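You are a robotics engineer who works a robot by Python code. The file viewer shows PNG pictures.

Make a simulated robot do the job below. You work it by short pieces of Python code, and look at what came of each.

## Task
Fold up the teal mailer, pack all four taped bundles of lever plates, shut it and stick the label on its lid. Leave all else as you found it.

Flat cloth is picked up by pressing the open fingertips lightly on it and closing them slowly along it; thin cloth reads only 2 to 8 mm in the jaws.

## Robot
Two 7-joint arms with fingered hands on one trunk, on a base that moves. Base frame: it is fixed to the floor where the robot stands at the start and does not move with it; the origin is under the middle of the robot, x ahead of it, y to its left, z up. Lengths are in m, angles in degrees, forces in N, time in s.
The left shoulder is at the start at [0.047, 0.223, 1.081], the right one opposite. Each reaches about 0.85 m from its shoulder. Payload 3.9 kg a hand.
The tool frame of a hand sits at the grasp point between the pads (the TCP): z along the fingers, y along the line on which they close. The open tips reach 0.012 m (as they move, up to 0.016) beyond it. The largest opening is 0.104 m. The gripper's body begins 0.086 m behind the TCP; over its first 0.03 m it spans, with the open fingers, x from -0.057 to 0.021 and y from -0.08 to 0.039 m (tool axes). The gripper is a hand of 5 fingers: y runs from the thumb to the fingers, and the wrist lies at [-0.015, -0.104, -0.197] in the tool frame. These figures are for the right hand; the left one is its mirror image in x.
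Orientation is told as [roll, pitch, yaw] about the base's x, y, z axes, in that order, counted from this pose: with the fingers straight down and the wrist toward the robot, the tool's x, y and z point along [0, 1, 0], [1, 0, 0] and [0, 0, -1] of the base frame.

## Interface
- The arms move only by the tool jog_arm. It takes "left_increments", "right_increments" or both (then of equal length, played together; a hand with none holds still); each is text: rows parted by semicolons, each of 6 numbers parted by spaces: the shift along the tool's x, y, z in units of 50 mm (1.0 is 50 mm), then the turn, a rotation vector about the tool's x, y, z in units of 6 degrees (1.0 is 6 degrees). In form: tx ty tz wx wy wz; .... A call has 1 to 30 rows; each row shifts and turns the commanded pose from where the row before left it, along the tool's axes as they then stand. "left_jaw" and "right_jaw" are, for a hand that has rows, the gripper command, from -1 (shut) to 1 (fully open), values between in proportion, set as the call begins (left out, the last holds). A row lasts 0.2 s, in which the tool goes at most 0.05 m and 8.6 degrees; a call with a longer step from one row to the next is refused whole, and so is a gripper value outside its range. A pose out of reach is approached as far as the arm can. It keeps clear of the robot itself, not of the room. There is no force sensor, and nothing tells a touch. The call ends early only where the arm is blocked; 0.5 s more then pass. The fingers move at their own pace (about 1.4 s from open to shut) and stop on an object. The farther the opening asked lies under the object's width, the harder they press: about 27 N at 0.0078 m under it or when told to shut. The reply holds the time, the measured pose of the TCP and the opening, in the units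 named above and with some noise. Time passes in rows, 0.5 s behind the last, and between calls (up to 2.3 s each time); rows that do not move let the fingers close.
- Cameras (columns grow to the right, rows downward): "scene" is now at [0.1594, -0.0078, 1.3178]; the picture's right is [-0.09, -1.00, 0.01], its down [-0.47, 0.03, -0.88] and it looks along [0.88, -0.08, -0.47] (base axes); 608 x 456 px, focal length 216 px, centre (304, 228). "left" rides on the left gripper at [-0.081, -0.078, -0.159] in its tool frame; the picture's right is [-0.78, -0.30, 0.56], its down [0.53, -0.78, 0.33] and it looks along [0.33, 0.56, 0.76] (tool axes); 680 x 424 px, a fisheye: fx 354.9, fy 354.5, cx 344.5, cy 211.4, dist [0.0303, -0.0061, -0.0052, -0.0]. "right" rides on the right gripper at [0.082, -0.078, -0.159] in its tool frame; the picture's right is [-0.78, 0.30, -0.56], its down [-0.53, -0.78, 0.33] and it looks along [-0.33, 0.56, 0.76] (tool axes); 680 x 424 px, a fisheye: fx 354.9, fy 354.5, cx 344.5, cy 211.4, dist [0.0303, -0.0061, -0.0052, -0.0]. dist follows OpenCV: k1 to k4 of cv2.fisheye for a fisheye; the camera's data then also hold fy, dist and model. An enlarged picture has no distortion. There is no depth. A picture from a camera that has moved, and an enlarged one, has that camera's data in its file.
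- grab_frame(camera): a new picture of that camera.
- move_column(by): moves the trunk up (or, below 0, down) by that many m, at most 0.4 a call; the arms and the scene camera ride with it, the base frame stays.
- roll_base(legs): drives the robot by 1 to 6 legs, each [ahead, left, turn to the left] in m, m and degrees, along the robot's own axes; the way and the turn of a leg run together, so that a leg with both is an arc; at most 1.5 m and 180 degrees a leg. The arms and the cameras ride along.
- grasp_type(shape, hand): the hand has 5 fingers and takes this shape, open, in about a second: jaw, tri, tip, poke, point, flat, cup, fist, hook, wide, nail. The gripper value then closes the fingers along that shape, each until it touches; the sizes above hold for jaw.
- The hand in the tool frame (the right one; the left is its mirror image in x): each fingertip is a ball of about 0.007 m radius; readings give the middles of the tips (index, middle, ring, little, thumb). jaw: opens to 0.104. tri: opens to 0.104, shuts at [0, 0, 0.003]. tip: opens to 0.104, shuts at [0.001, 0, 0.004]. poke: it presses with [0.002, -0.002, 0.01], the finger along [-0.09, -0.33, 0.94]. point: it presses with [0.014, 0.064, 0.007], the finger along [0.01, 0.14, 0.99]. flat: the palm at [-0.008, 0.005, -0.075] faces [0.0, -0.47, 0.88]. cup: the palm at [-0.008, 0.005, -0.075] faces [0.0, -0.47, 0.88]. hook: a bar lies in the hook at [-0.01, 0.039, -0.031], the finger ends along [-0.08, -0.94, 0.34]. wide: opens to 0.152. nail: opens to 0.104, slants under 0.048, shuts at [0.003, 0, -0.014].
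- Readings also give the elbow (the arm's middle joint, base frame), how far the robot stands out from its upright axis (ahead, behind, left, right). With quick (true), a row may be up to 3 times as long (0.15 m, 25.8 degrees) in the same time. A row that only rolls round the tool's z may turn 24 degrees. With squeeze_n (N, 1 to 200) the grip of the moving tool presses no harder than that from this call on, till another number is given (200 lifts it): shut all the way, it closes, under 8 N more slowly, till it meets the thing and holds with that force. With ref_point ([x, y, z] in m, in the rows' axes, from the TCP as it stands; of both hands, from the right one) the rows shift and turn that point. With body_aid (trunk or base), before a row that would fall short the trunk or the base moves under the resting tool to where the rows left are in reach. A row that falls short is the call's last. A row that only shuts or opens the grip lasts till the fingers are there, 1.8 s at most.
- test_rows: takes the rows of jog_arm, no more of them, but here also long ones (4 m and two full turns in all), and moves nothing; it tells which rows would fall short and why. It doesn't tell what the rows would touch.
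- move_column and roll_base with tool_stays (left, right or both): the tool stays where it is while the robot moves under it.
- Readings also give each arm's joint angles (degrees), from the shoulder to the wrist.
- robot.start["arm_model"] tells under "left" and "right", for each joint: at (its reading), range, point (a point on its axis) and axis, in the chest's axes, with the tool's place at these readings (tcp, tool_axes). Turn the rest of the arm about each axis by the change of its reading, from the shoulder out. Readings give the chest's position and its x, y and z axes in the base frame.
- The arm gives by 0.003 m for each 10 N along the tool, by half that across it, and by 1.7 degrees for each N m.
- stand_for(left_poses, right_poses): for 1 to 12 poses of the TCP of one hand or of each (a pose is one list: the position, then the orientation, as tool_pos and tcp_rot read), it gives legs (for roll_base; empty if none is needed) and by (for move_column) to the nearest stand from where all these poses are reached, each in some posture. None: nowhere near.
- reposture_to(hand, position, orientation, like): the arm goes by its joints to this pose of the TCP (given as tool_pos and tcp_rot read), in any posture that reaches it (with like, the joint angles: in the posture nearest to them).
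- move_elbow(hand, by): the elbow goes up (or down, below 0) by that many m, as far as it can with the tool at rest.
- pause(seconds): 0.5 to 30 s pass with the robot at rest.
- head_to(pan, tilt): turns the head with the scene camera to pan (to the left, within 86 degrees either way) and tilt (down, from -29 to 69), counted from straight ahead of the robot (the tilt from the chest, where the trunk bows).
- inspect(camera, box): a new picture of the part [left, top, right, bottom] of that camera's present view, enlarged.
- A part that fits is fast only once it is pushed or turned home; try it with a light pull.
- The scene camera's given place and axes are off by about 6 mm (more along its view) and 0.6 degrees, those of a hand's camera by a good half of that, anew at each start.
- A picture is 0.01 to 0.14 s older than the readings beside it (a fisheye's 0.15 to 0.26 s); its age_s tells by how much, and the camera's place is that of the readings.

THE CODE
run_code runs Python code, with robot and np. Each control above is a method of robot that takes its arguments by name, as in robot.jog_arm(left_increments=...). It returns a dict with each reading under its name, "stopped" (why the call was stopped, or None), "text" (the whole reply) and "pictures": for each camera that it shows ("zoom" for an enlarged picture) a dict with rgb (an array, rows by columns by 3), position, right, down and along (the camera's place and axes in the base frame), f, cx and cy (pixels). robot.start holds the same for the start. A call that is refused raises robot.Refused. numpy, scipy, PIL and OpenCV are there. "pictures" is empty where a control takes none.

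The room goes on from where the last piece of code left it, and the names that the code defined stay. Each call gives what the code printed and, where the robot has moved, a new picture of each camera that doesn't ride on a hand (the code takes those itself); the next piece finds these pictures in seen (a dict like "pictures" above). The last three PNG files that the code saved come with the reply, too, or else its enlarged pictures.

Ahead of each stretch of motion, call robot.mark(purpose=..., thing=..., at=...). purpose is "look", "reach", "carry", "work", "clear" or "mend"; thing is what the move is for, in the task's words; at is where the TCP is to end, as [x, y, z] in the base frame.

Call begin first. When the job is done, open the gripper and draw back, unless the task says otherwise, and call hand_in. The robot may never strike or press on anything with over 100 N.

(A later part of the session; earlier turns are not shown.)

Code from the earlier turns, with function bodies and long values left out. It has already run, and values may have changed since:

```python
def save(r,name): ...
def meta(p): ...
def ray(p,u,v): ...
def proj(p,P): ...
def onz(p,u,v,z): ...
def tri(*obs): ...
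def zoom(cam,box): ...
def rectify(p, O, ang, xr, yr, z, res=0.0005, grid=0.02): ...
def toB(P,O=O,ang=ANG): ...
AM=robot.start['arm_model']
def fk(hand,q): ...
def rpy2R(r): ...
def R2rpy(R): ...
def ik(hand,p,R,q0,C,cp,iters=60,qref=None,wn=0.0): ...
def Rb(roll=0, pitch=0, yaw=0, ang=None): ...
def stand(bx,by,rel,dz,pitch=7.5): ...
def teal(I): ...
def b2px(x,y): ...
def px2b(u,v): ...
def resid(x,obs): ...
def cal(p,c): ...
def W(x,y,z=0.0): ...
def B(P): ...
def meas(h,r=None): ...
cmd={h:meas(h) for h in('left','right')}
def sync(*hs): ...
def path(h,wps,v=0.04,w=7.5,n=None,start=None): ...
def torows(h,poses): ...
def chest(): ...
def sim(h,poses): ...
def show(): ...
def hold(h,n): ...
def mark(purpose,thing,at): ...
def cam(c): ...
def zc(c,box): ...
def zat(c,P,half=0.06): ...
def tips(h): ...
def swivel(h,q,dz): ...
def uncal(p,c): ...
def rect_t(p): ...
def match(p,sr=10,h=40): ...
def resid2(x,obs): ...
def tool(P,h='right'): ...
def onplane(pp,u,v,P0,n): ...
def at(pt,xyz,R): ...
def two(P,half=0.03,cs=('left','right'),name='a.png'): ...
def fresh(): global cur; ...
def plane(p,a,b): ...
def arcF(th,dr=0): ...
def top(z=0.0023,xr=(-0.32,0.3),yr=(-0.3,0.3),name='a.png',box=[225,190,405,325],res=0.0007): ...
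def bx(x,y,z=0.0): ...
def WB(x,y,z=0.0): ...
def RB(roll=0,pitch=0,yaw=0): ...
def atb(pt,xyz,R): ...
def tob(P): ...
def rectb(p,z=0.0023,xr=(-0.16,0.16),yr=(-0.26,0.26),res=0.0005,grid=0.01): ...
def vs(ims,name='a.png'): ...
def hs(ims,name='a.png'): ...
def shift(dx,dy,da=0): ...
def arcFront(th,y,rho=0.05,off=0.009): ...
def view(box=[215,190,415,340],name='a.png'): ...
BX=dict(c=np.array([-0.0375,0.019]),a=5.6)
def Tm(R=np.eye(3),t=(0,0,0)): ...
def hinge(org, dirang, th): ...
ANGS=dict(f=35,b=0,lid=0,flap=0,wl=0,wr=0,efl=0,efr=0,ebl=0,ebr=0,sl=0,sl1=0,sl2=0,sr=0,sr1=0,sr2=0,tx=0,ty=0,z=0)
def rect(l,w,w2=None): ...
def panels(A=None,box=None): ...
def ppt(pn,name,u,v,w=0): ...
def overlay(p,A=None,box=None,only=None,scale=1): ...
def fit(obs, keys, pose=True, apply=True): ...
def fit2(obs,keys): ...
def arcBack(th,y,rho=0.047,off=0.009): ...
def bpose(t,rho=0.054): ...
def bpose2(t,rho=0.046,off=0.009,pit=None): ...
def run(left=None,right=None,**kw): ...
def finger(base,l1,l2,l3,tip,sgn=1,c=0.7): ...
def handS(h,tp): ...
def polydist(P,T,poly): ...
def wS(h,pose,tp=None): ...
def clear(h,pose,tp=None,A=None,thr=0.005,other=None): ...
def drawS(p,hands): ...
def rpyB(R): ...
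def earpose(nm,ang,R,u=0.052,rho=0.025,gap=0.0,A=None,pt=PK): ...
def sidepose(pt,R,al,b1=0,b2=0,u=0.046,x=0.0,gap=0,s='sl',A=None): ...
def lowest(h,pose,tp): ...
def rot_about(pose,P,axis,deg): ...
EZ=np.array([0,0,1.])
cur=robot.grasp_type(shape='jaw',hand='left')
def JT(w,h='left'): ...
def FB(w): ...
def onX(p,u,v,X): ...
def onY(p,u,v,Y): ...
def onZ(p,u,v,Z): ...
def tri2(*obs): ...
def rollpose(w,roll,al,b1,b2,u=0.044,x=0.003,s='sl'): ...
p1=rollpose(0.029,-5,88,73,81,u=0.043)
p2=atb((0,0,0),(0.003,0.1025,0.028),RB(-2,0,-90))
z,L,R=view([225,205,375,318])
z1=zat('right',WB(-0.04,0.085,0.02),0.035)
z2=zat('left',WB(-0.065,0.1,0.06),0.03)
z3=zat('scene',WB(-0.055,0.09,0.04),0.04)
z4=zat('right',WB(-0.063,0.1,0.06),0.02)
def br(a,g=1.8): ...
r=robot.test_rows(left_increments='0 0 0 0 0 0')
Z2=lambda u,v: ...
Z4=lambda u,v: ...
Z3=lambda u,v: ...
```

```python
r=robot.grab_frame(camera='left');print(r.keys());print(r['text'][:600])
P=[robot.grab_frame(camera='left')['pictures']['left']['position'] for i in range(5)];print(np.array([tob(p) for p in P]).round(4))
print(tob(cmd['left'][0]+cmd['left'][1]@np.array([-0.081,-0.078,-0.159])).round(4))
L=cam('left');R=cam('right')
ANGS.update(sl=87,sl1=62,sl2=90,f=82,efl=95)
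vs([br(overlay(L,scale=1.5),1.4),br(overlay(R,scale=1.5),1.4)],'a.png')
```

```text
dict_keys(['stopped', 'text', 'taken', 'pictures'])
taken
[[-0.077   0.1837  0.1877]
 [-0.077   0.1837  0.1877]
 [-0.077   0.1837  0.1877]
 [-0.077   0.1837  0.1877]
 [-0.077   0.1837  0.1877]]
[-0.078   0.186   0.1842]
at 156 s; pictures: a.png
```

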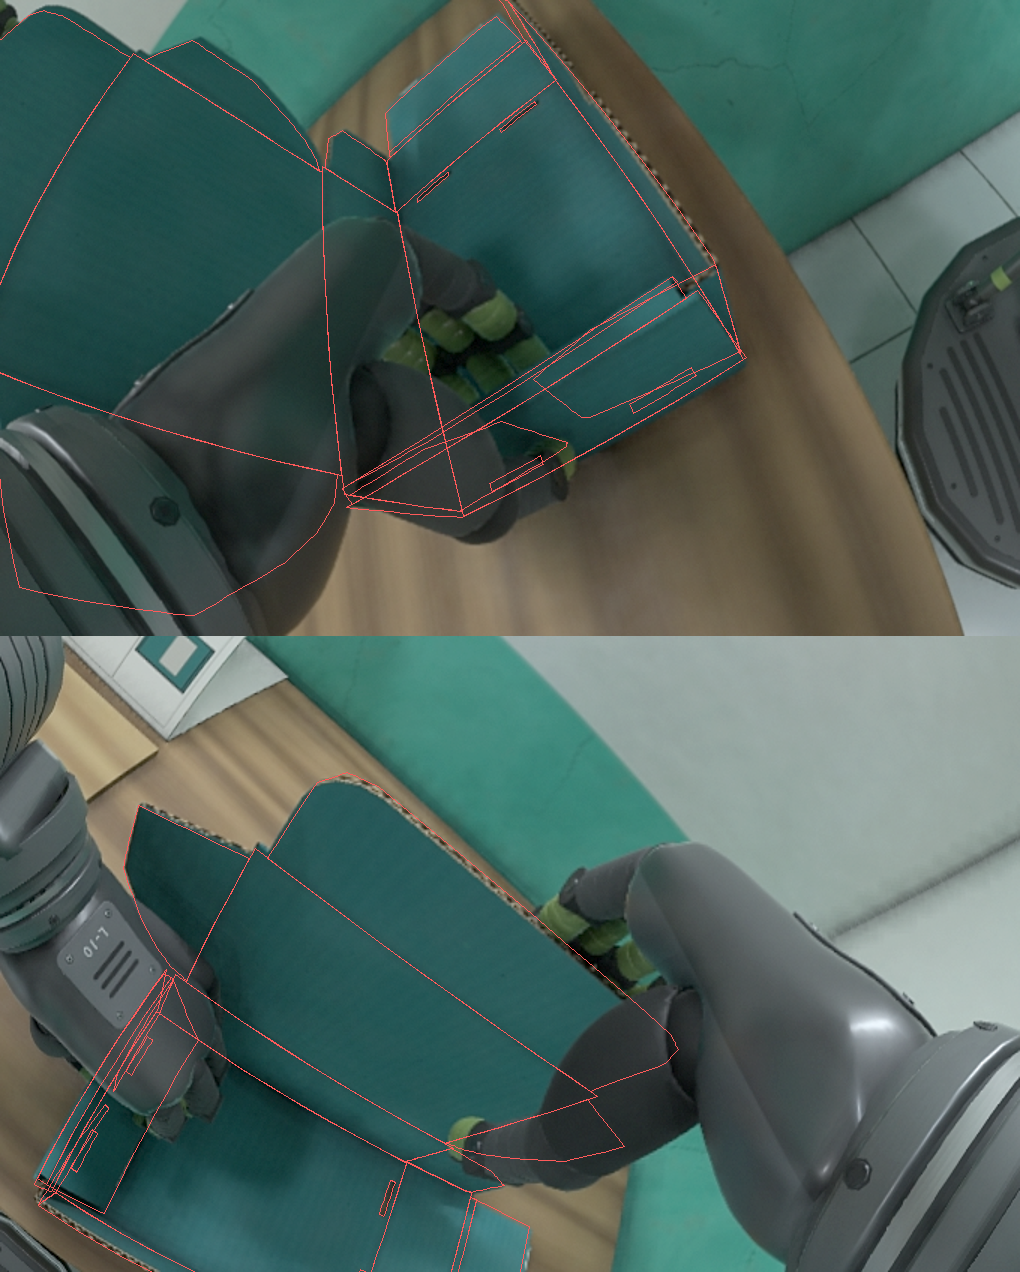

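```python
run(hold('left',4),left_jaw=-1,squeeze_n=200)
print(cur['left_fingertips'],[l for l in cur['text'].split('\n') if 'click' in l.lower() or 'heard' in l.lower()])
z1=zat('right',WB(-0.04,0.085,0.02),0.035);z2=zat('left',WB(-0.065,0.1,0.06),0.03);z3=zat('scene',WB(-0.055,0.09,0.04),0.04);z4=zat('right',WB(-0.063,0.1,0.06),0.02)
vs([np.hstack([br(z1['rgb']),br(z2['rgb'])]),np.hstack([br(z4['rgb'][100:556]),br(z3['rgb'])])],'a.png')
```

```text
left B [-0.0772  0.1041  0.0322] err mm [ 2.4 -2.3  4.2] deg 0.6 w 0.0261 q [44.3, 19.0, -51.0, 91.5, 64.5, -70.4, -31.1] elb [-0.25  0.45  0.16]
right B [-0.0277 -0.0078  0.2311] err mm [ 0.4  0.1 -1.4] deg 0.2 w 0.0602 q [51.4, 22.9, -34.3, 118.3, 23.8, -103.6, 32.3] elb [-0.29 -0.2   0.2 ]
[[-0.0062, 0.0198, 0.0036], [0.0108, 0.0212, 0.0021], [0.0287, 0.0204, -0.0002], [0.0423, 0.0176, -0.0115], [0.0002, -0.0154, 0.0022]] []
at 157 s; pictures: scene, a.png
```

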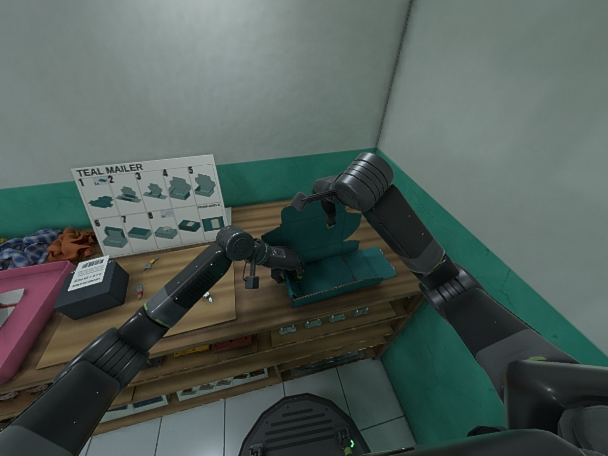

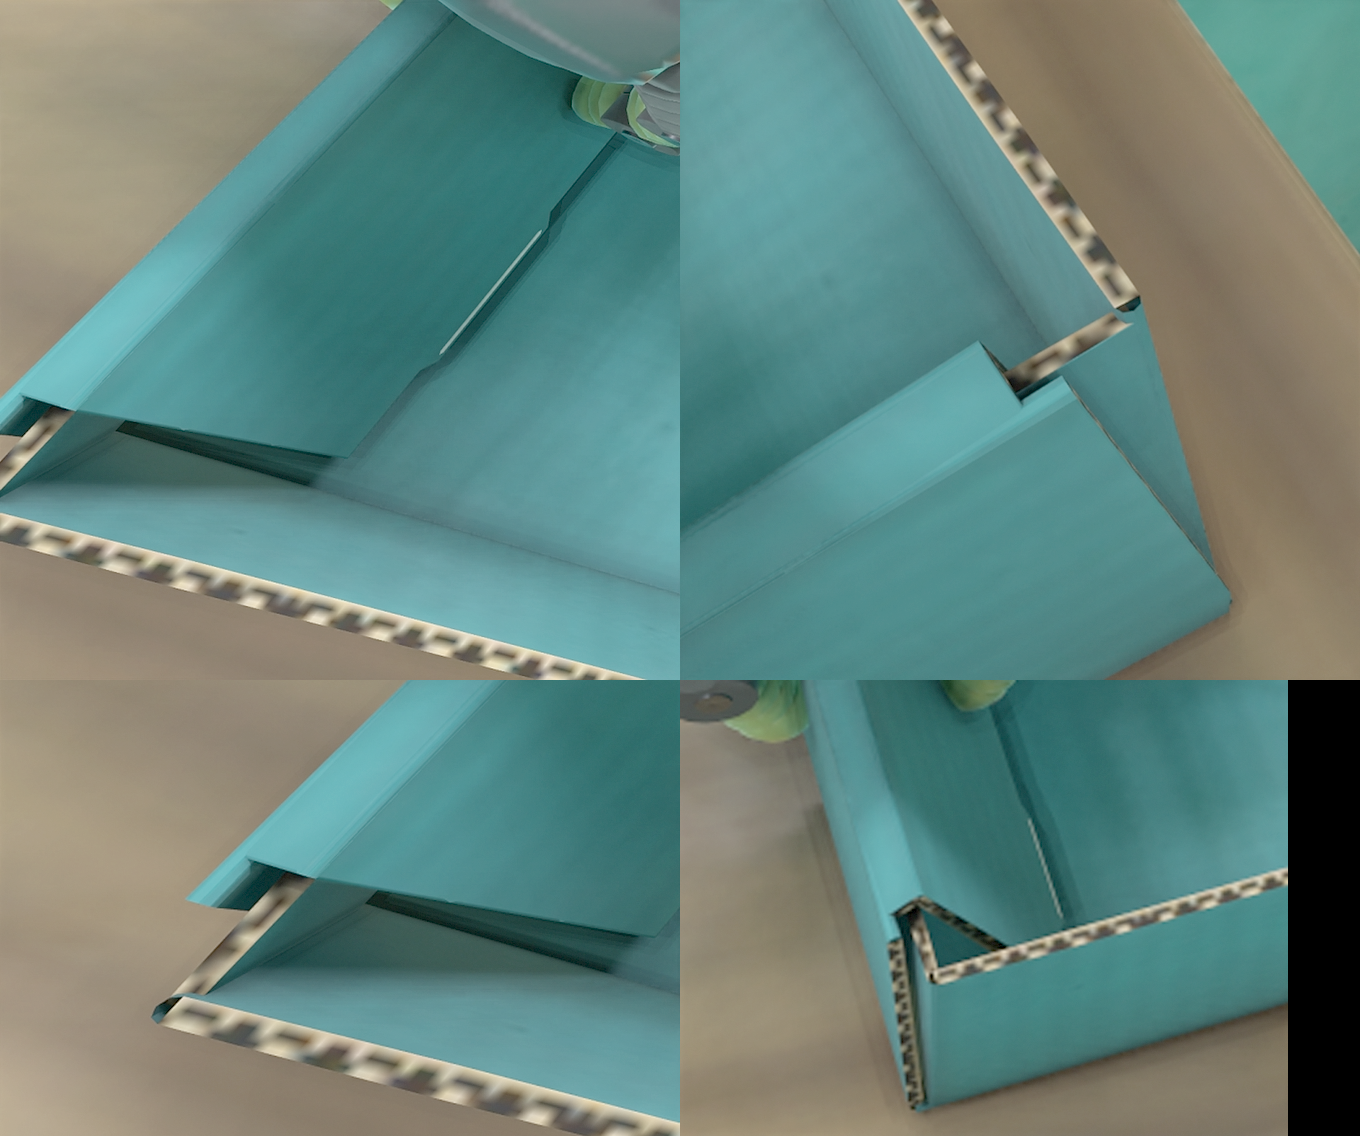

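```python
ol=wS('left',meas('left'))
wT=0.03;IT=JT(wT,'right')[0];RT=RB(-4,-32,0)
ANGS.update(sl=87,sl1=69,sl2=86,f=84,efl=94,b=85,lid=-2)
w=[(cmd['right'][0]+EZ*0.036+(WB(0.006,0,0)-WB(0,0,0)),cmd['right'][1]),atb((0,0,0),(-0.01,-0.005,0.255),RB(-5,-18,0)),atb((0,0,0),(-0.08,0.05,0.15),RB(-4,-30,0)),atb(IT,(-0.058,0.1035,0.095),RT),atb(IT,(-0.05,0.1045,0.084),RT)]
pr=path('right',w,v=[0.03,0.045,0.048,0.04,0.02])
for p in pr: print(tob(p[0]).round(3),clear('right',p,JT(0.04,'right'),{},0.008,ol))
T1=atb(IT,(-0.0395,0.1045,0.0815),RT);T2=atb(IT,(-0.0395,0.104,0.072),RT)
for p in(T1,T2): print(tob(p[0]+p[1]@JT(wT,'right')[4]).round(4),clear('right',p,JT(wT,'right'),{},0.008,ol))
sim('right',pr+[T1,T2])
```

```text
[ 0.05  -0.015  0.252] ['flap-m2 6', 'flap-m3 6']
[ 0.051 -0.015  0.268] []
[ 0.008 -0.009  0.26 ] []
[-0.028  0.003  0.243] []
[-0.055  0.021  0.21 ] []
[-0.074  0.04   0.17 ] []
[-0.082  0.058  0.137] []
[-0.081  0.084  0.105] []
[-0.077  0.098  0.083] []
[-0.071  0.098  0.076] ['sl1-i3 7', 'OTHER m2-palm 22']
[-0.0782  0.0969  0.059 ] ['f-t3 -5', 'efl-t3 1', 'sl1-i3 2', 'sl2-i3 3', 'sl2-t3 6', 'OTHER m1-palm 16']
[-0.0782  0.0964  0.0495] ['f-t3 -5', 'efl-i3 0', 'efl-t3 2', 'sl-i3 1', 'sl1-i3 -6', 'sl1-i2 8', 'sl2-i3 -6', 'sl2-t3 6', 'OTHER m1-palm 16']
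right n 12 end q [  58.   28. -107.  128.  -22.  -96.   93.] maxerr 0.0361 q6min -108.0 elbow Y min -0.263 z min 0.176
at 157 s; pictures: none, as the robot has not moved
```

```python
run(None,pr+[T1,T2],test=True)
C,cp=chest();u_,_,vt=np.linalg.svd(C);C=u_@vt;q=cur['right_joint angles']
for p,R_ in pr+[T1,T2]:
    q,e,el=ik('right',p,R_,q,C,cp);print(np.round(q),round(e,4),B(el).round(3))
print(AM['right']['range'])
```

```text
right n 12 end q [  58.   28. -107.  128.  -22.  -96.   93.] maxerr 0.0361 q6min -108.0 elbow Y min -0.263 z min 0.176
right hand would fall short: row 5, 6, 7 (row 5: joint 4 at its end (1 is at the shoulder); short by 0.013 m and 1.0 degrees; another posture of the arm reaches the last pose; with body_aid the robot looks for a place from which the rows are in reach)
right fingertips at the last pose, as now bent (base frame): [[0.618, 0.122, 0.882], [0.623, 0.107, 0.883], [0.628, 0.091, 0.888], [0.627, 0.077, 0.9], [0.56, 0.093, 0.843]]
[  55.   22.  -34.  116.   25. -106.   32.] 0.0 [-0.276 -0.195  0.212]
[  57.   21.  -33.  116.   26. -107.   32.] 0.0 [-0.269 -0.193  0.22 ]
[  51.   24.  -34.  129.   22. -108.   36.] 0.0 [-0.294 -0.208  0.198]
[  44.   26.  -37.  139.   16. -107.   39.] 0.0001 [-0.319 -0.215  0.176]
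[ 56.  36. -62. 139.  14. -99.  61.] 0.0283 [-0.31  -0.262  0.232]
[ 69.  36. -93. 139.   2. -98.  85.] 0.0361 [-0.284 -0.263  0.279]
[  64.   37. -101.  143.  -12. -101.   88.] 0.0 [-0.296 -0.263  0.255]
[  61.   31. -104.  138.  -18. -102.   90.] 0.0001 [-0.29  -0.235  0.23 ]
[  58.   28. -106.  133.  -22. -101.   91.] 0.0 [-0.289 -0.221  0.216]
[  58.   28. -106.  131.  -22.  -99.   92.] 0.0002 [-0.289 -0.222  0.216]
[  59.   28. -106.  129.  -21.  -97.   92.] 0.0 [-0.288 -0.222  0.218]
[  58.   28. -107.  128.  -22.  -96.   93.] 0.0 [-0.29  -0.222  0.215]
[[-66.0, 170.0], [-23.0, 147.0], [-147.0, 147.0], [2.0, 144.0], [-164.0, 164.0], [-115.0, 115.0], [-172.0, 172.0]]
at 157 s; pictures: scene
```

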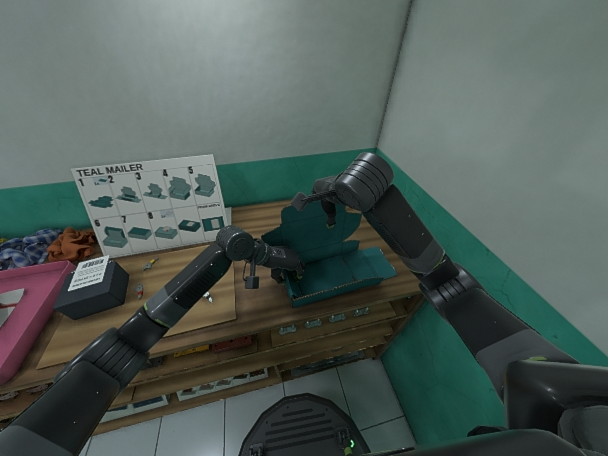

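```python
RT=RB(-2,-30,0)
w=[(cmd['right'][0]+EZ*0.034+(WB(0.006,0,0)-WB(0,0,0)),cmd['right'][1]),atb((0,0,0),(0.015,-0.012,0.255),RB(-4,-12,0)),atb((0,0,0),(-0.012,-0.002,0.19),RB(-3,-15,0)),atb((0,0,0),(-0.052,0.035,0.122),RB(-2,-22,0)),atb(IT,(-0.06,0.092,0.097),RT),atb(IT,(-0.05,0.1045,0.085),RT)]
pr=path('right',w,v=[0.03,0.04,0.048,0.048,0.04,0.02])
T1=atb(IT,(-0.039,0.1045,0.0815),RT);T2=atb(IT,(-0.039,0.104,0.072),RT)
q=cur['right_joint angles']
for p in pr+[T1,T2]:
    q,e,el=ik('right',p[0],p[1],q,C,cp);print(tob(p[0]).round(3),np.round(q),round(e,4),B(el).round(2),clear('right',p,JT(0.035,'right'),{},0.006,ol))
run(None,pr+[T1,T2],test=True)
```

```text
[ 0.051 -0.015  0.253] [  55.   22.  -34.  116.   25. -106.   32.] 0.0 [-0.28 -0.19  0.21] []
[ 0.049 -0.015  0.266] [  56.   21.  -33.  117.   26. -107.   32.] 0.0 [-0.27 -0.19  0.22] []
[ 0.012 -0.011  0.252] [  51.   23.  -33.  126.   25. -109.   35.] 0.0 [-0.29 -0.2   0.2 ] []
[-0.004 -0.005  0.212] [  43.   26.  -35.  131.   19. -103.   37.] 0.0001 [-0.33 -0.21  0.17] []
[-0.022  0.004  0.172] [ 34.  29. -38. 135.  11. -96.  40.] 0.0001 [-0.37 -0.22  0.14] []
[-0.042  0.023  0.136] [ 26.  30. -44. 138.  -1. -90.  44.] 0.0001 [-0.4  -0.22  0.12] []
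[-0.062  0.047  0.112] [ 19.  29. -51. 139. -14. -85.  48.] 0.0001 [-0.43 -0.22  0.11] ['OTHER i3-palm 20']
[-0.08   0.078  0.095] [ 14.  26. -58. 137. -28. -81.  51.] 0.0001 [-0.46 -0.2   0.09] []
[-0.077  0.094  0.082] [ 13.  24. -60. 134. -33. -78.  53.] 0.0 [-0.46 -0.19  0.09] []
[-0.071  0.098  0.078] [ 13.  24. -61. 132. -33. -78.  54.] 0.0001 [-0.46 -0.18  0.09] ['OTHER m2-palm 22']
[-0.06   0.098  0.074] [ 14.  23. -60. 130. -32. -77.  54.] 0.0 [-0.45 -0.18  0.09] ['f-t3 -3', 'efl-t3 2', 'sl1-i3 4', 'sl2-i3 5', 'OTHER m1-palm 12']
[-0.06   0.098  0.065] [ 14.  24. -60. 129. -33. -75.  55.] 0.0 [-0.46 -0.18  0.09] ['f-t3 -2', 'efl-i3 1', 'efl-t3 3', 'sl-i3 2', 'sl1-i3 -5', 'sl2-i3 -5', 'OTHER m1-palm 13']
right n 12 end q [ 14.  24. -60. 129. -33. -75.  55.] maxerr 0.0001 q6min -109.0 elbow Y min -0.224 z min 0.086
every row is in reach
right fingertips at the last pose, as now bent (base frame): [[0.619, 0.122, 0.881], [0.624, 0.107, 0.882], [0.629, 0.091, 0.886], [0.629, 0.076, 0.898], [0.56, 0.094, 0.845]]
at 157 s; pictures: scene
```

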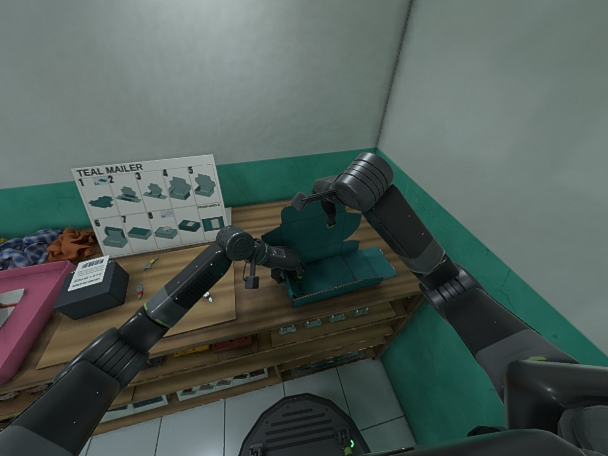

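```python
mark('reach','top of the left side wall of the teal mailer',T2[0])
run(None,pr,right_jaw=-1+2*wT/0.104)
z,L,R=view([225,205,375,318]);z2=zat('left',WB(-0.055,0.1,0.065),0.035);z4=zat('right',WB(-0.05,0.1,0.06),0.04)
vs([np.hstack([br(z2['rgb'],1.5),br(z4['rgb'],1.5)]),np.hstack([br(z['rgb'],1.3),br(R['rgb'],1.3)[:424].repeat(1,0)[np.r_[0:424,[423]*32]]])],'a.png');print([tob(t).round(4) for t in tips('right')])
```

```text
left B [-0.0775  0.105   0.0323] err mm [ 2.1 -1.4  4.3] deg 0.5 w 0.0248 q [44.3, 19.0, -51.0, 91.4, 64.5, -70.5, -31.3] elb [-0.25  0.45  0.16]
right B [-0.153   0.0972  0.0789] err mm [0.1 0.5 1.2] deg 0.2 w 0.03 q [14.1, 24.2, -61.5, 132.5, -33.3, -78.5, 54.5] elb [-0.46 -0.19  0.09]
[array([-0.0487,  0.1053,  0.0868]), array([-0.0499,  0.0881,  0.0875]), array([-0.0507,  0.0715,  0.0911]), array([-0.0551,  0.0562,  0.1034]), array([-0.0893,  0.0985,  0.0644])]
at 160 s; pictures: scene, b.png, a.png
```

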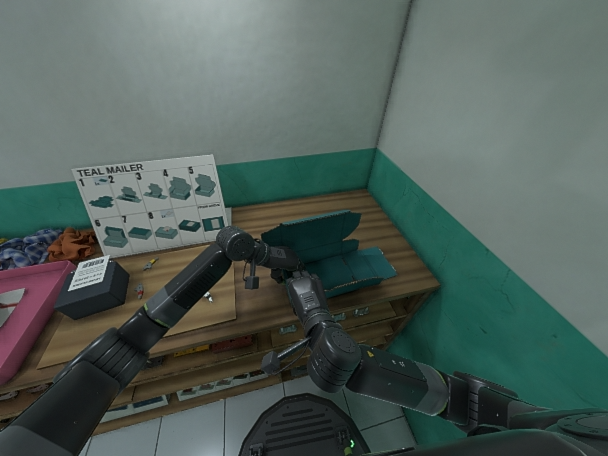

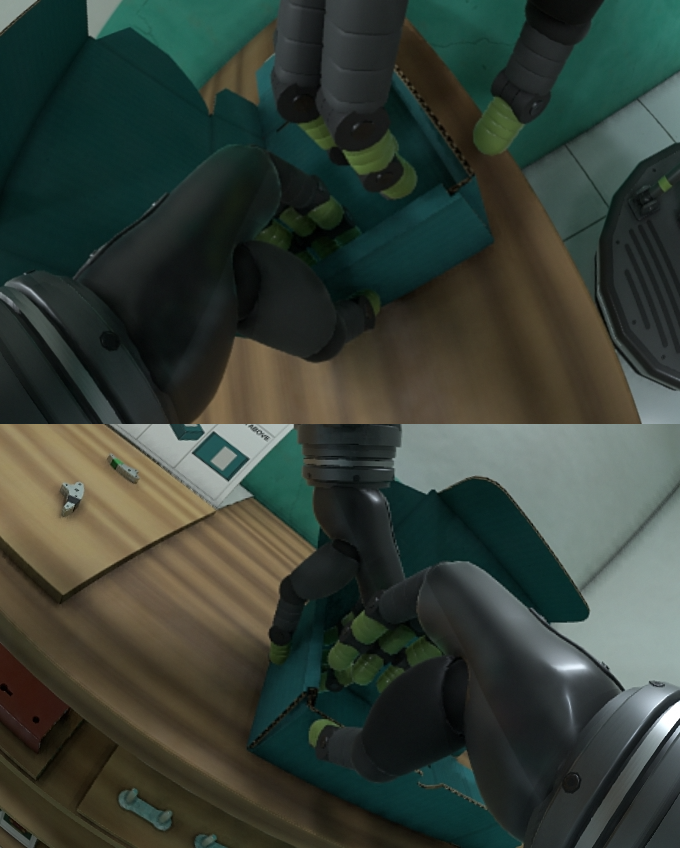

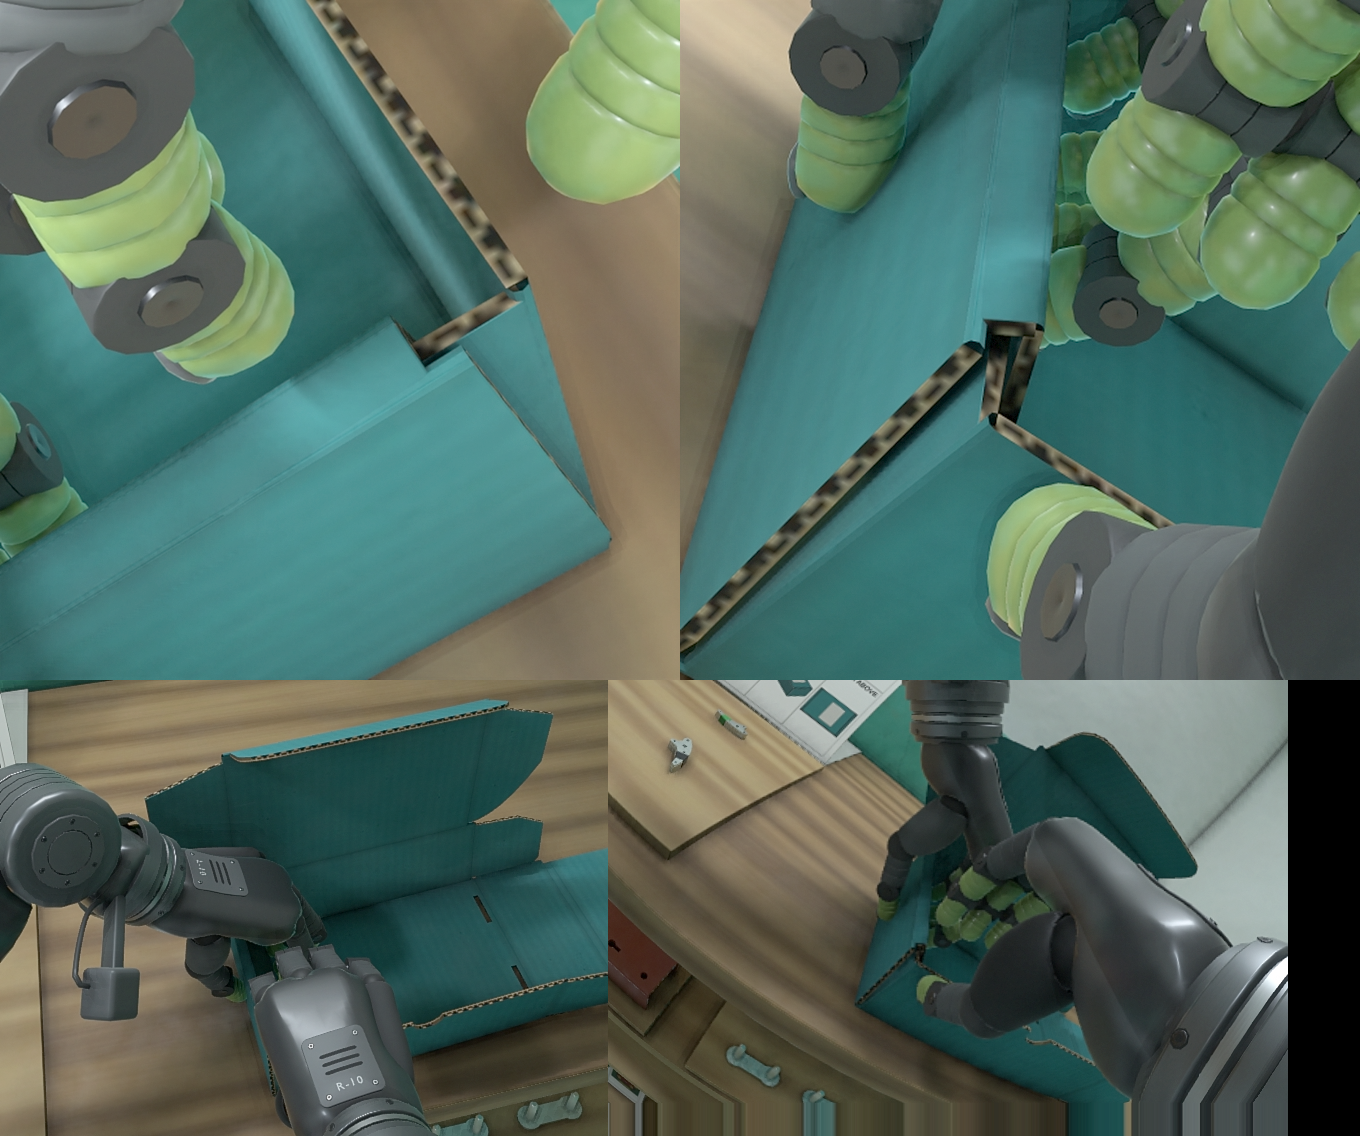

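```python
ANGS.update(flap=50,lid=5,b=88)
obs=[(z,222,76,'lid',0.133,0.097),(z,513,28,'lid',0.133,-0.097),(z,147,118,'wl',0.055,-0.108),(z,552,35,'wr',0.055,0.108),(z,543,143,'ebr',0.0635,0.046),(z,481,228,'base',0.036,-0.1005),(z,519,297,'base',-0.036,-0.1005),
(R,249,747-424,'base',-0.0685,0.107),(R,587,616-424,'flap',0.057,-0.084),(R,478,478-424,'flap',0.057,0.084),(R,436,490-424,'lid',0.133,0.097),(L,493,241,'base',-0.0685,0.107),(L,90,31,'lid',0.133,-0.097),(L,130,27,'wr',0.055,0.108)]
fit2(obs,['b','lid','flap']);print(BX)
vs([overlay(z,scale=1.5)],'a.png');vs([br(overlay(L,scale=1.5),1.3),br(overlay(R,scale=1.5),1.3)],'b.png')
print('H2',tri2((z2,392,319),(z4,1042-680,324)),'bridge start',tri2((z2,425,372),(z4,985-680,320)),'wall top',tri2((z2,524,285),(z4,992-680,418)))
print('index',tri2((z2,225,300),(z4,1148-680,175)),'thumb',tri2((z2,605,125),(z4,1050-680,560)))
```

```text
shift [ 1.3  1.2 -1.9] {'b': 74.867, 'lid': 20.215, 'flap': 51.104} res [ 0.6 14.4  1.8  2.2  2.5  2.6  4.5  1.6  7.1  9.7  2.2  3.2  2.9  1.1]
{'c': array([-0.0737,  0.0051]), 'a': np.float64(2.3378923012181483)}
H2 (array([-0.0689,  0.1027,  0.0708]), [np.float64(0.1), np.float64(0.1)]) bridge start (array([-0.0687,  0.1078,  0.067 ]), [np.float64(0.2), np.float64(0.2)]) wall top (array([-0.0812,  0.1042,  0.0656]), [np.float64(0.2), np.float64(0.2)])
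index (array([-0.0583,  0.1024,  0.0884]), [np.float64(0.1), np.float64(0.1)]) thumb (array([-0.0959,  0.0944,  0.0662]), [np.float64(1.1), np.float64(1.1)])
at 160 s; pictures: a.png, b.png
```

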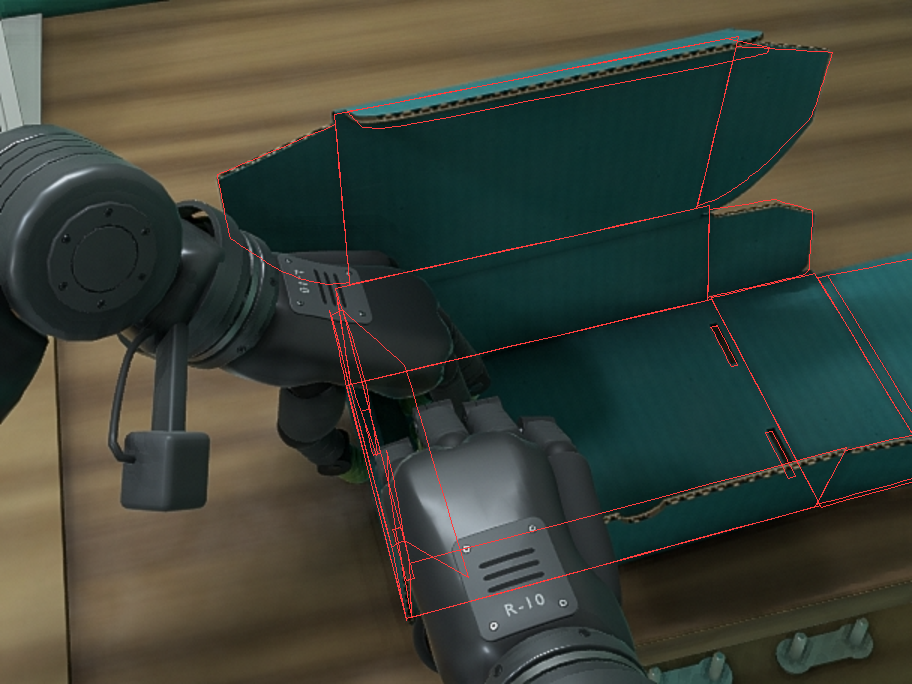

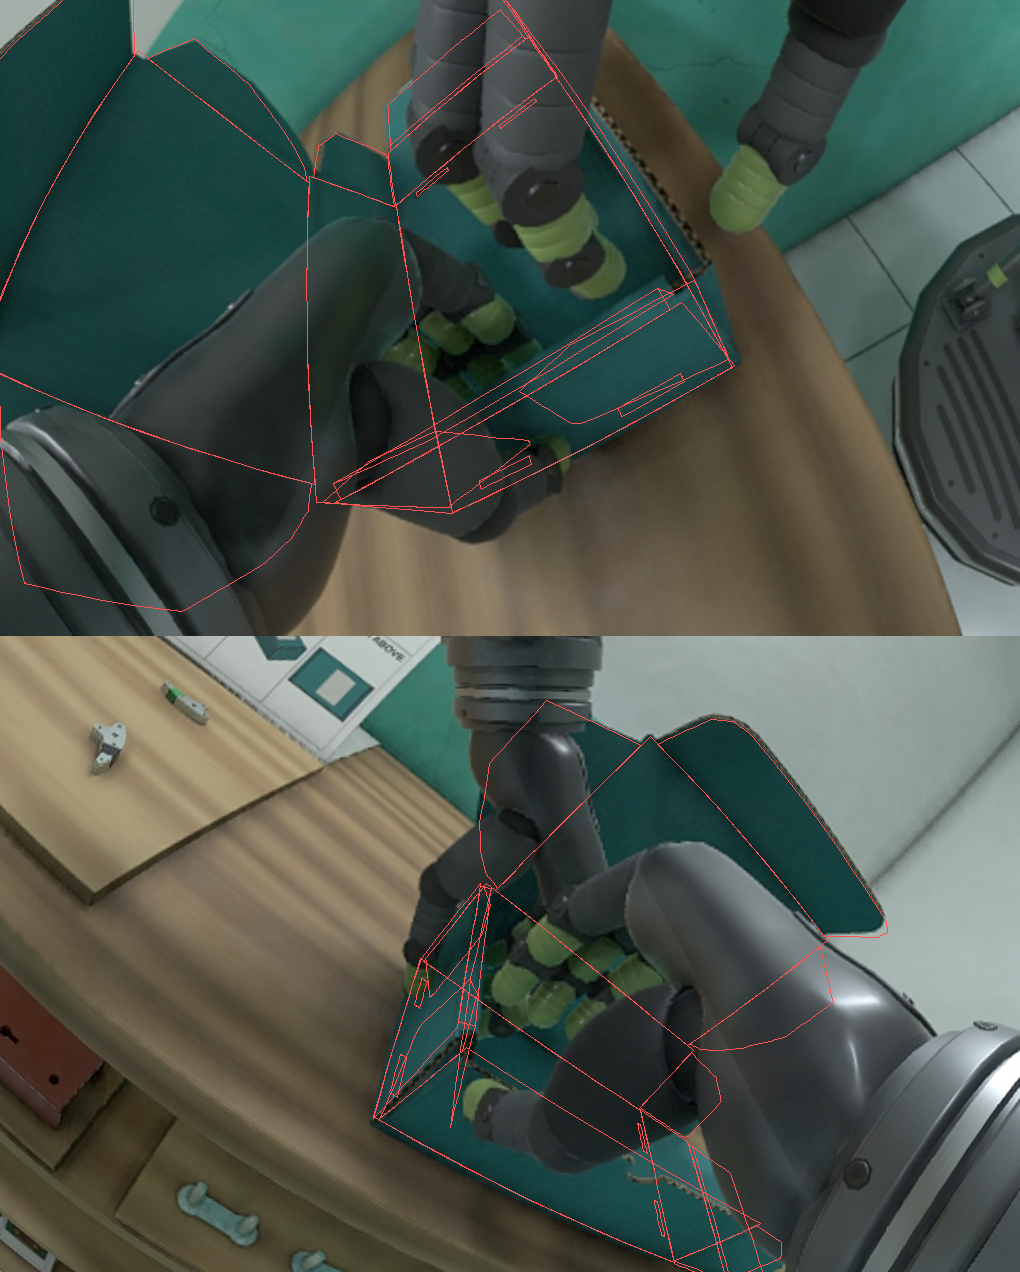

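```python
BX.update(c=np.array([-0.075,0.0039]),a=4.2);ANGS.update(b=86,lid=5,flap=52)
obs=[(z,222,76,'lid',0.133,0.097),(z,147,118,'wl',0.055,-0.108),(z,552,35,'wr',0.055,0.108),(z,543,143,'ebr',0.0635,0.046),(z,481,228,'base',0.036,-0.1005),(z,519,297,'base',-0.036,-0.1005),(z,473,198,'base',0.0685,-0.107),(z,473,143,'b',0.0645,-0.1045),
(R,249,747-424,'base',-0.0685,0.107),(R,436,490-424,'lid',0.133,0.097),(L,493,241,'base',-0.0685,0.107),(L,130,27,'wr',0.055,0.108),(z2,524,285,'f',0.0645,-0.1045),(z4,992-680,418,'f',0.0645,-0.1045),(z2,465,349,'sl',0.0655,0.0695),(z4,978-680,345,'sl',0.0655,0.0695),(z2,609,541,'base',-0.0685,0.107)]
fit2(obs,['b','lid','f','sl']);print(BX)
print('H2',tri2((z2,392,319),(z4,1042-680,324)),'bridge start',tri2((z2,425,372),(z4,985-680,320)),'wall top',tri2((z2,524,285),(z4,992-680,418)))
print([tob(t).round(4) for t in tips('right')],[tob(t).round(4) for t in tips('left')])
print(clear('left',meas('left'),None,None,0.006))
pr_=wS('right',meas('right'));vs([np.hstack([drawS(z2,[pr_]),drawS(z4,[pr_])])],'a.png')
```

```text
shift [ 0.8  1.4 -0.9] {'b': 81.911, 'lid': 10.045, 'f': 80.818, 'sl': 88.13} res [0.9 2.9 1.9 0.9 1.4 3.4 0.7 1.6 0.9 1.5 0.9 2.8 0.7 1.1 1.3 1.5 1.5]
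{'c': array([-0.0742,  0.0053]), 'a': np.float64(3.3495891978280197)}
H2 (array([-0.0665,  0.1037,  0.0708]), [np.float64(0.1), np.float64(0.1)]) bridge start (array([-0.0663,  0.1088,  0.067 ]), [np.float64(0.2), np.float64(0.2)]) wall top (array([-0.0788,  0.1054,  0.0656]), [np.float64(0.2), np.float64(0.2)])
[array([-0.0511,  0.1032,  0.0868]), array([-0.0521,  0.086 ,  0.0875]), array([-0.0526,  0.0694,  0.0911]), array([-0.0568,  0.054 ,  0.1034]), array([-0.0917,  0.0959,  0.0644])] [array([-0.0018,  0.08  ,  0.0297]), array([0.014, 0.079, 0.03 ]), array([0.0295, 0.0797, 0.0328]), array([0.0451, 0.0832, 0.0446]), array([0.0037, 0.114 , 0.0308])]
['ebl-t3 4', 'sl-t3 -3', 'sl2-i3 -7', 'sl2-m3 -6']
at 160 s; pictures: a.png
```

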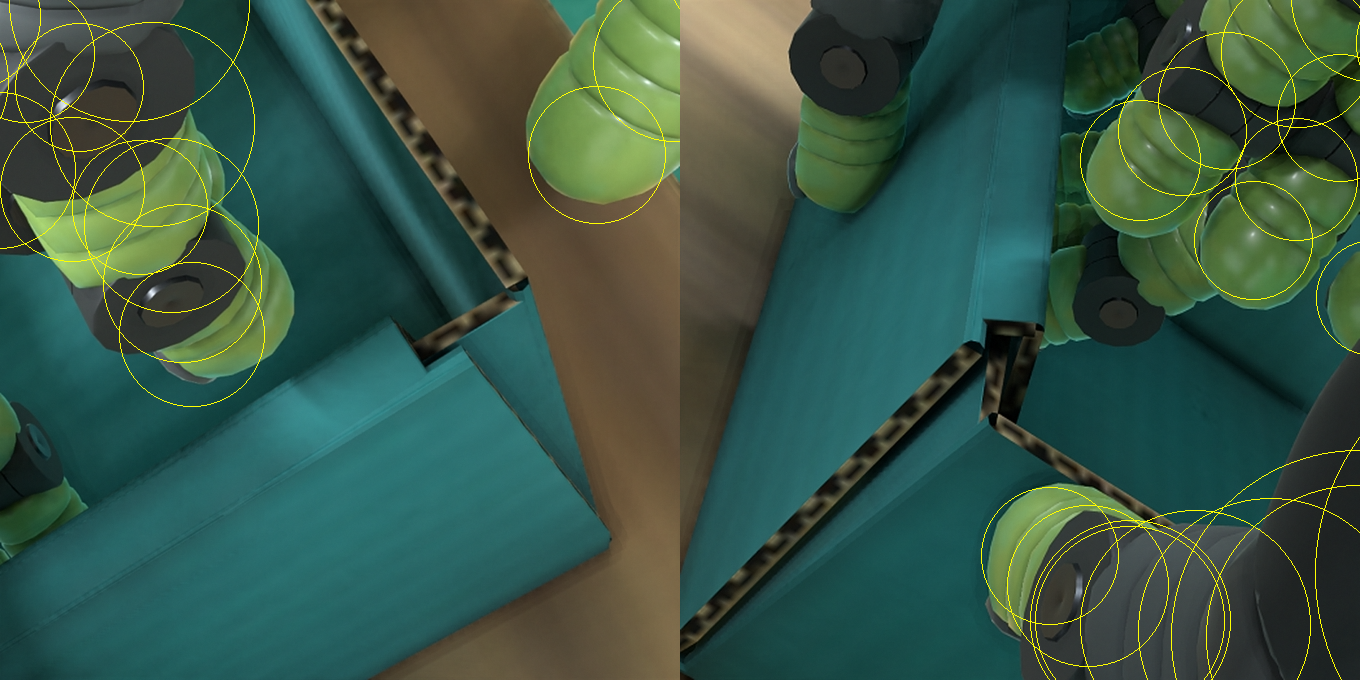

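```python
IT=np.array(cur['right_fingertips'][0]);RT=cmd['right'][1]
T1=atb(IT,(-0.0385,0.105,0.080),RT);T2=atb(IT,(-0.0385,0.105,0.0705),RT)
print(tob(T2[0]+T2[1]@np.array(cur['right_fingertips'][4])).round(4))
Lq=(cmd['left'][0]+WB(0,-0.0025,0.001)-WB(0,0,0),cmd['left'][1])
mark('work','top of the left side wall of the teal mailer (press it down)',T2[0])
run(path('left',[Lq],n=2),path('right',[T1],n=2)+path('right',[T2],n=2,start=T1),left_jaw=-1+2*0.033/0.104)
def look4():
    global z,L,R,z2,z4
    z,L,R=view([225,205,375,318]);z2=zat('left',WB(-0.055,0.1,0.065),0.035);z4=zat('right',WB(-0.05,0.1,0.05),0.05)
    vs([np.hstack([br(z2['rgb'],1.5),br(z4['rgb'],1.5)]),overlay({**z,'rgb':br(z['rgb'],1.3)},only=['b','f','lid'])],'a.png');print([tob(t).round(4) for t in tips('right')],[tob(t).round(4) for t in tips('left')])
look4()
```

```text
[-0.0791  0.0977  0.0482]
left B [-0.0777  0.1038  0.0299] err mm [ 1.7 -0.1  0.9] deg 0.4 w 0.0335 q [44.3, 18.7, -51.3, 90.9, 64.2, -70.4, -31.1] elb [-0.25  0.45  0.16]
right B [-0.1401  0.1002  0.0673] err mm [0.4 0.5 4.7] deg 0.7 w 0.0294 q [14.4, 23.6, -60.9, 128.7, -33.6, -75.1, 56.2] elb [-0.45 -0.18  0.09]
[array([-0.0378,  0.105 ,  0.0757]), array([-0.0391,  0.0882,  0.0761]), array([-0.0397,  0.0716,  0.0796]), array([-0.0441,  0.0562,  0.0919]), array([-0.0784,  0.0982,  0.0526])] [array([-0.0021,  0.0737,  0.0275]), array([0.014 , 0.0728, 0.0266]), array([0.0298, 0.0765, 0.0305]), array([0.045 , 0.0762, 0.0431]), array([0.0015, 0.1205, 0.0259])]
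at 162 s; pictures: scene, b.png, a.png
```

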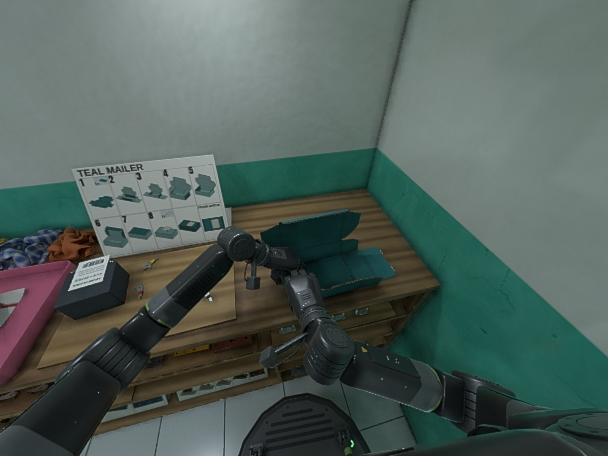

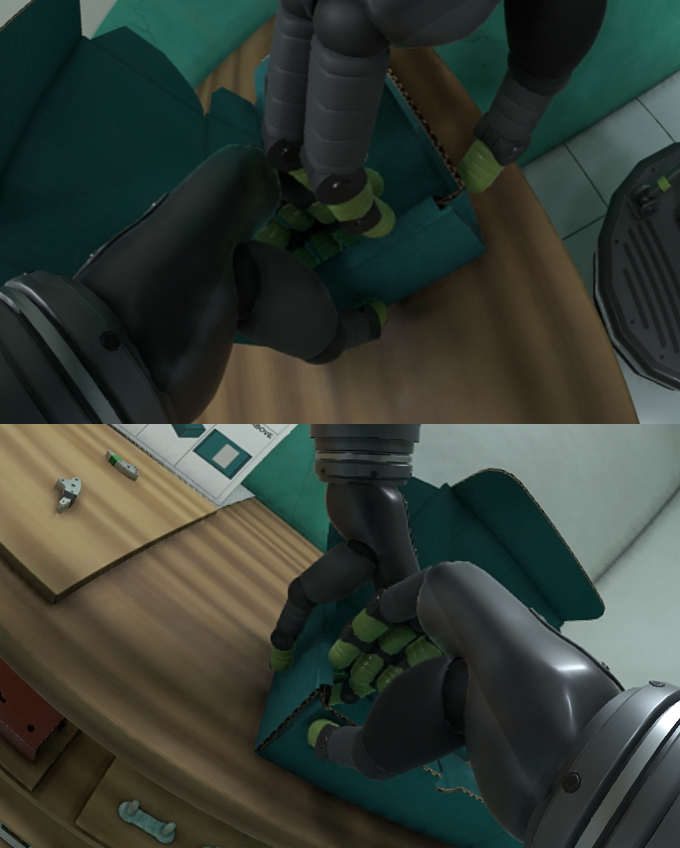

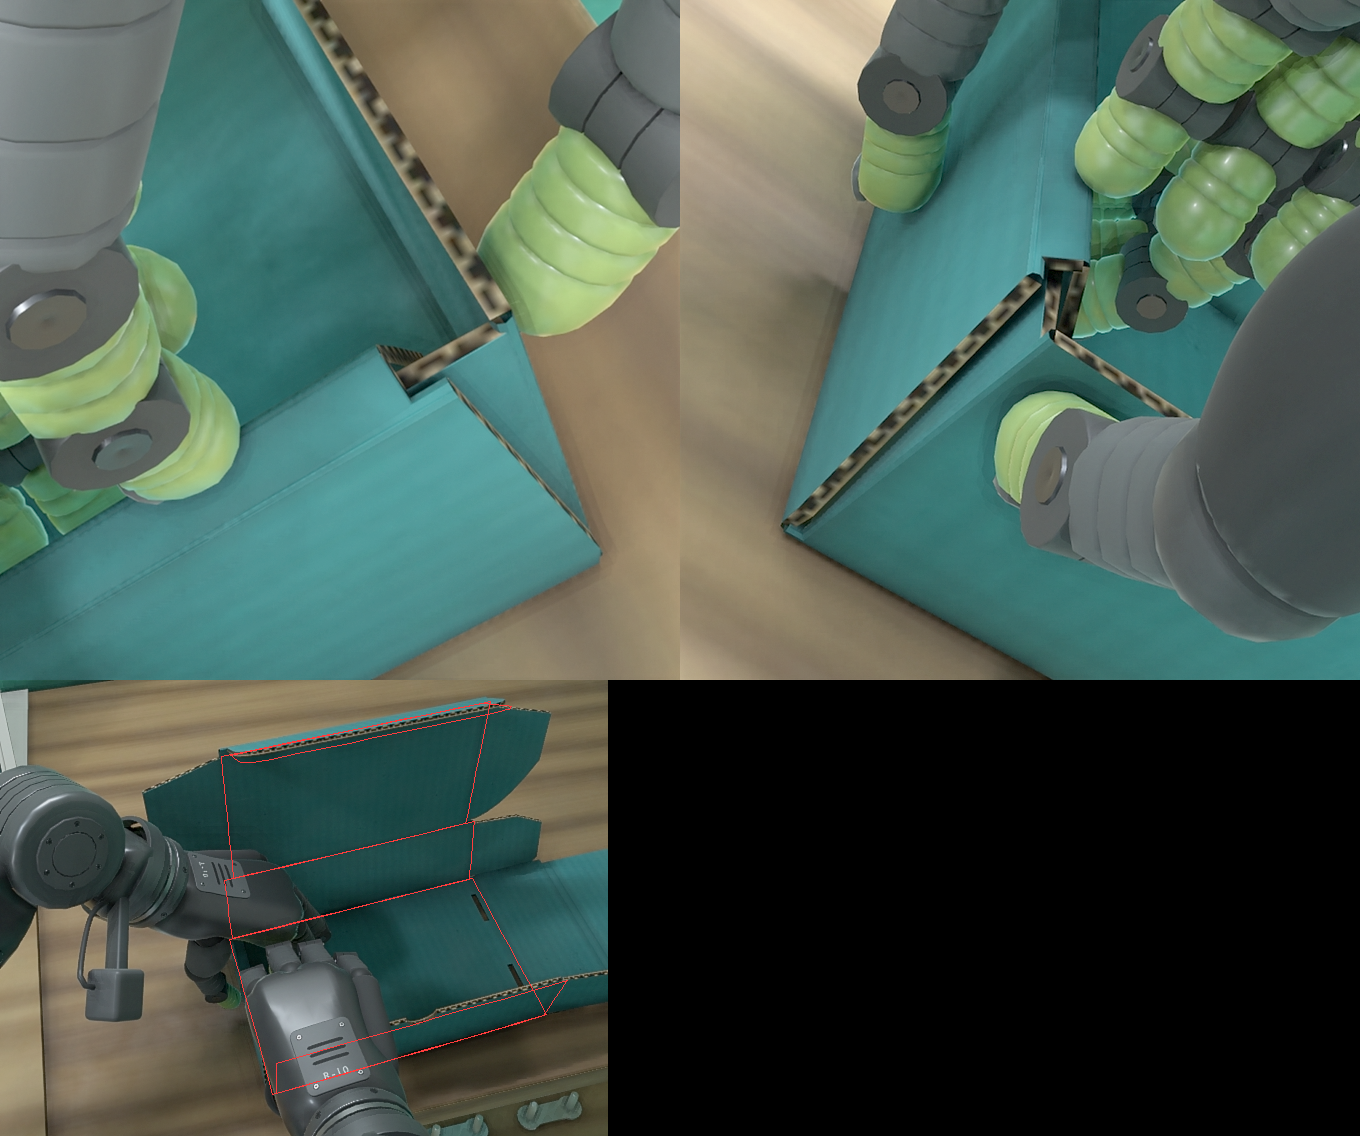

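```python
print('H2',tri2((z2,378,345),(z4,1088-680,262)),'bridge start',tri2((z2,410,399),(z4,1043-680,258)),'wall top',tri2((z2,510,315),(z4,1051-680,334)),'H1',tri2((z2,450,379),(z4,1038-680,277)),'base',tri2((z2,601,552),(z4,785-680,527)))
obs=[(z,219,69,'lid',0.133,0.097),(z,143,111,'wl',0.055,-0.108),(z,549,33,'wr',0.055,0.108),(z,541,141,'ebr',0.0635,0.046),(z,480,228,'base',0.036,-0.1005),(z,517,297,'base',-0.036,-0.1005),(z,473,198,'base',0.0685,-0.107),(z,471,140,'b',0.0645,-0.1045),
(z4,785-680,527,'base',-0.0685,0.107),(R,432,487-424,'lid',0.133,0.097),(L,123,25,'wr',0.055,0.108),(z2,510,315,'f',0.0645,-0.1045),(z4,1051-680,334,'f',0.0645,-0.1045),(z2,450,379,'sl',0.0655,0.0695),(z4,1038-680,277,'sl',0.0655,0.0695),(z2,601,552,'base',-0.0685,0.107)]
fit2(obs,['b','lid','f','sl']);print(BX)
z7=zat('left',WB(0.075,-0.13,0.035),0.05);vs([np.hstack([br(z7['rgb'],1.5),br(overlay(z7),1.5)])],'a.png')
```

```text
H2 (array([-0.0616,  0.107 ,  0.071 ]), [np.float64(0.4), np.float64(0.4)]) bridge start (array([-0.0612,  0.1121,  0.0672]), [np.float64(0.4), np.float64(0.4)]) wall top (array([-0.0737,  0.1089,  0.0658]), [np.float64(0.4), np.float64(0.4)]) H1 (array([-0.0656,  0.1125,  0.067 ]), [np.float64(0.3), np.float64(0.3)]) base (array([-0.0647,  0.1114,  0.0021]), [np.float64(0.4), np.float64(0.4)])
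shift [ 1.6  2.3 -1.5] {'b': 73.431, 'lid': 20.178, 'f': 81.382, 'sl': 88.547} res [ 0.9  1.6  1.1  1.7  2.2  4.7  1.5  3.3  0.5 10.   1.6  0.8  0.1  0.9  0.9  1.1]
{'c': array([-0.0727,  0.0076]), 'a': np.float64(1.8707093040691618)}
at 162 s; pictures: a.png
```

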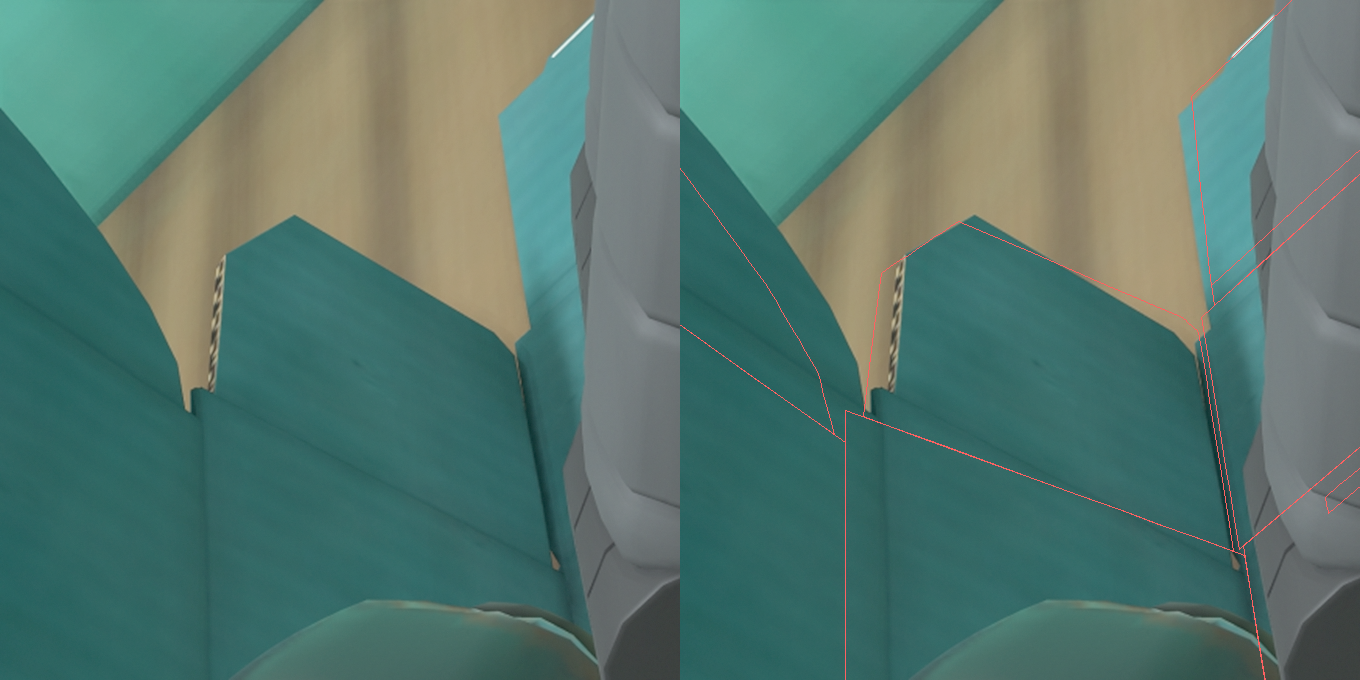

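```python
z8=zc('scene',[315,215,385,285])
vs([br(z8['rgb'],1.4)],'a.png')
ANGS.update(b=84,lid=8)
o=[(z7,205,391,'b',0.0635,-0.1045),(z7,556,566,'base',0.0685,-0.107),(z7,295,215,'ebr',0.0635,0.046),(z7,226,256,'ebr',0.039,0.059),(z7,497,333,'ebr',0.0635,0.005),(z7,499,116,'sr2',0.0625,0.063),(z7,516,344,'sr',0.0655,0.0695)]
obs2=[q for i,q in enumerate(obs) if i not in(9,)]
fit2(obs2+o,['b','lid','f','sl','ebr']);print(BX)
vs([np.hstack([br(z7['rgb'],1.5),br(overlay(z7),1.5)]),np.hstack([br(z8['rgb'],1.4),br(overlay(z8),1.4)])],'a.png')
```

```text
shift [1.1 0.2 0.6] {'b': 81.344, 'lid': 9.848, 'f': 81.431, 'sl': 88.027, 'ebr': -0.123} res [1.6 2.5 1.7 1.  1.4 3.  2.4 0.9 0.7 1.8 1.4 0.5 0.9 0.9 1.5 2.4 1.5 2.1 2.1 1.  1.  2.5]
{'c': array([-0.0715,  0.0078]), 'a': np.float64(2.4718566727540465)}
at 162 s; pictures: a.png
```

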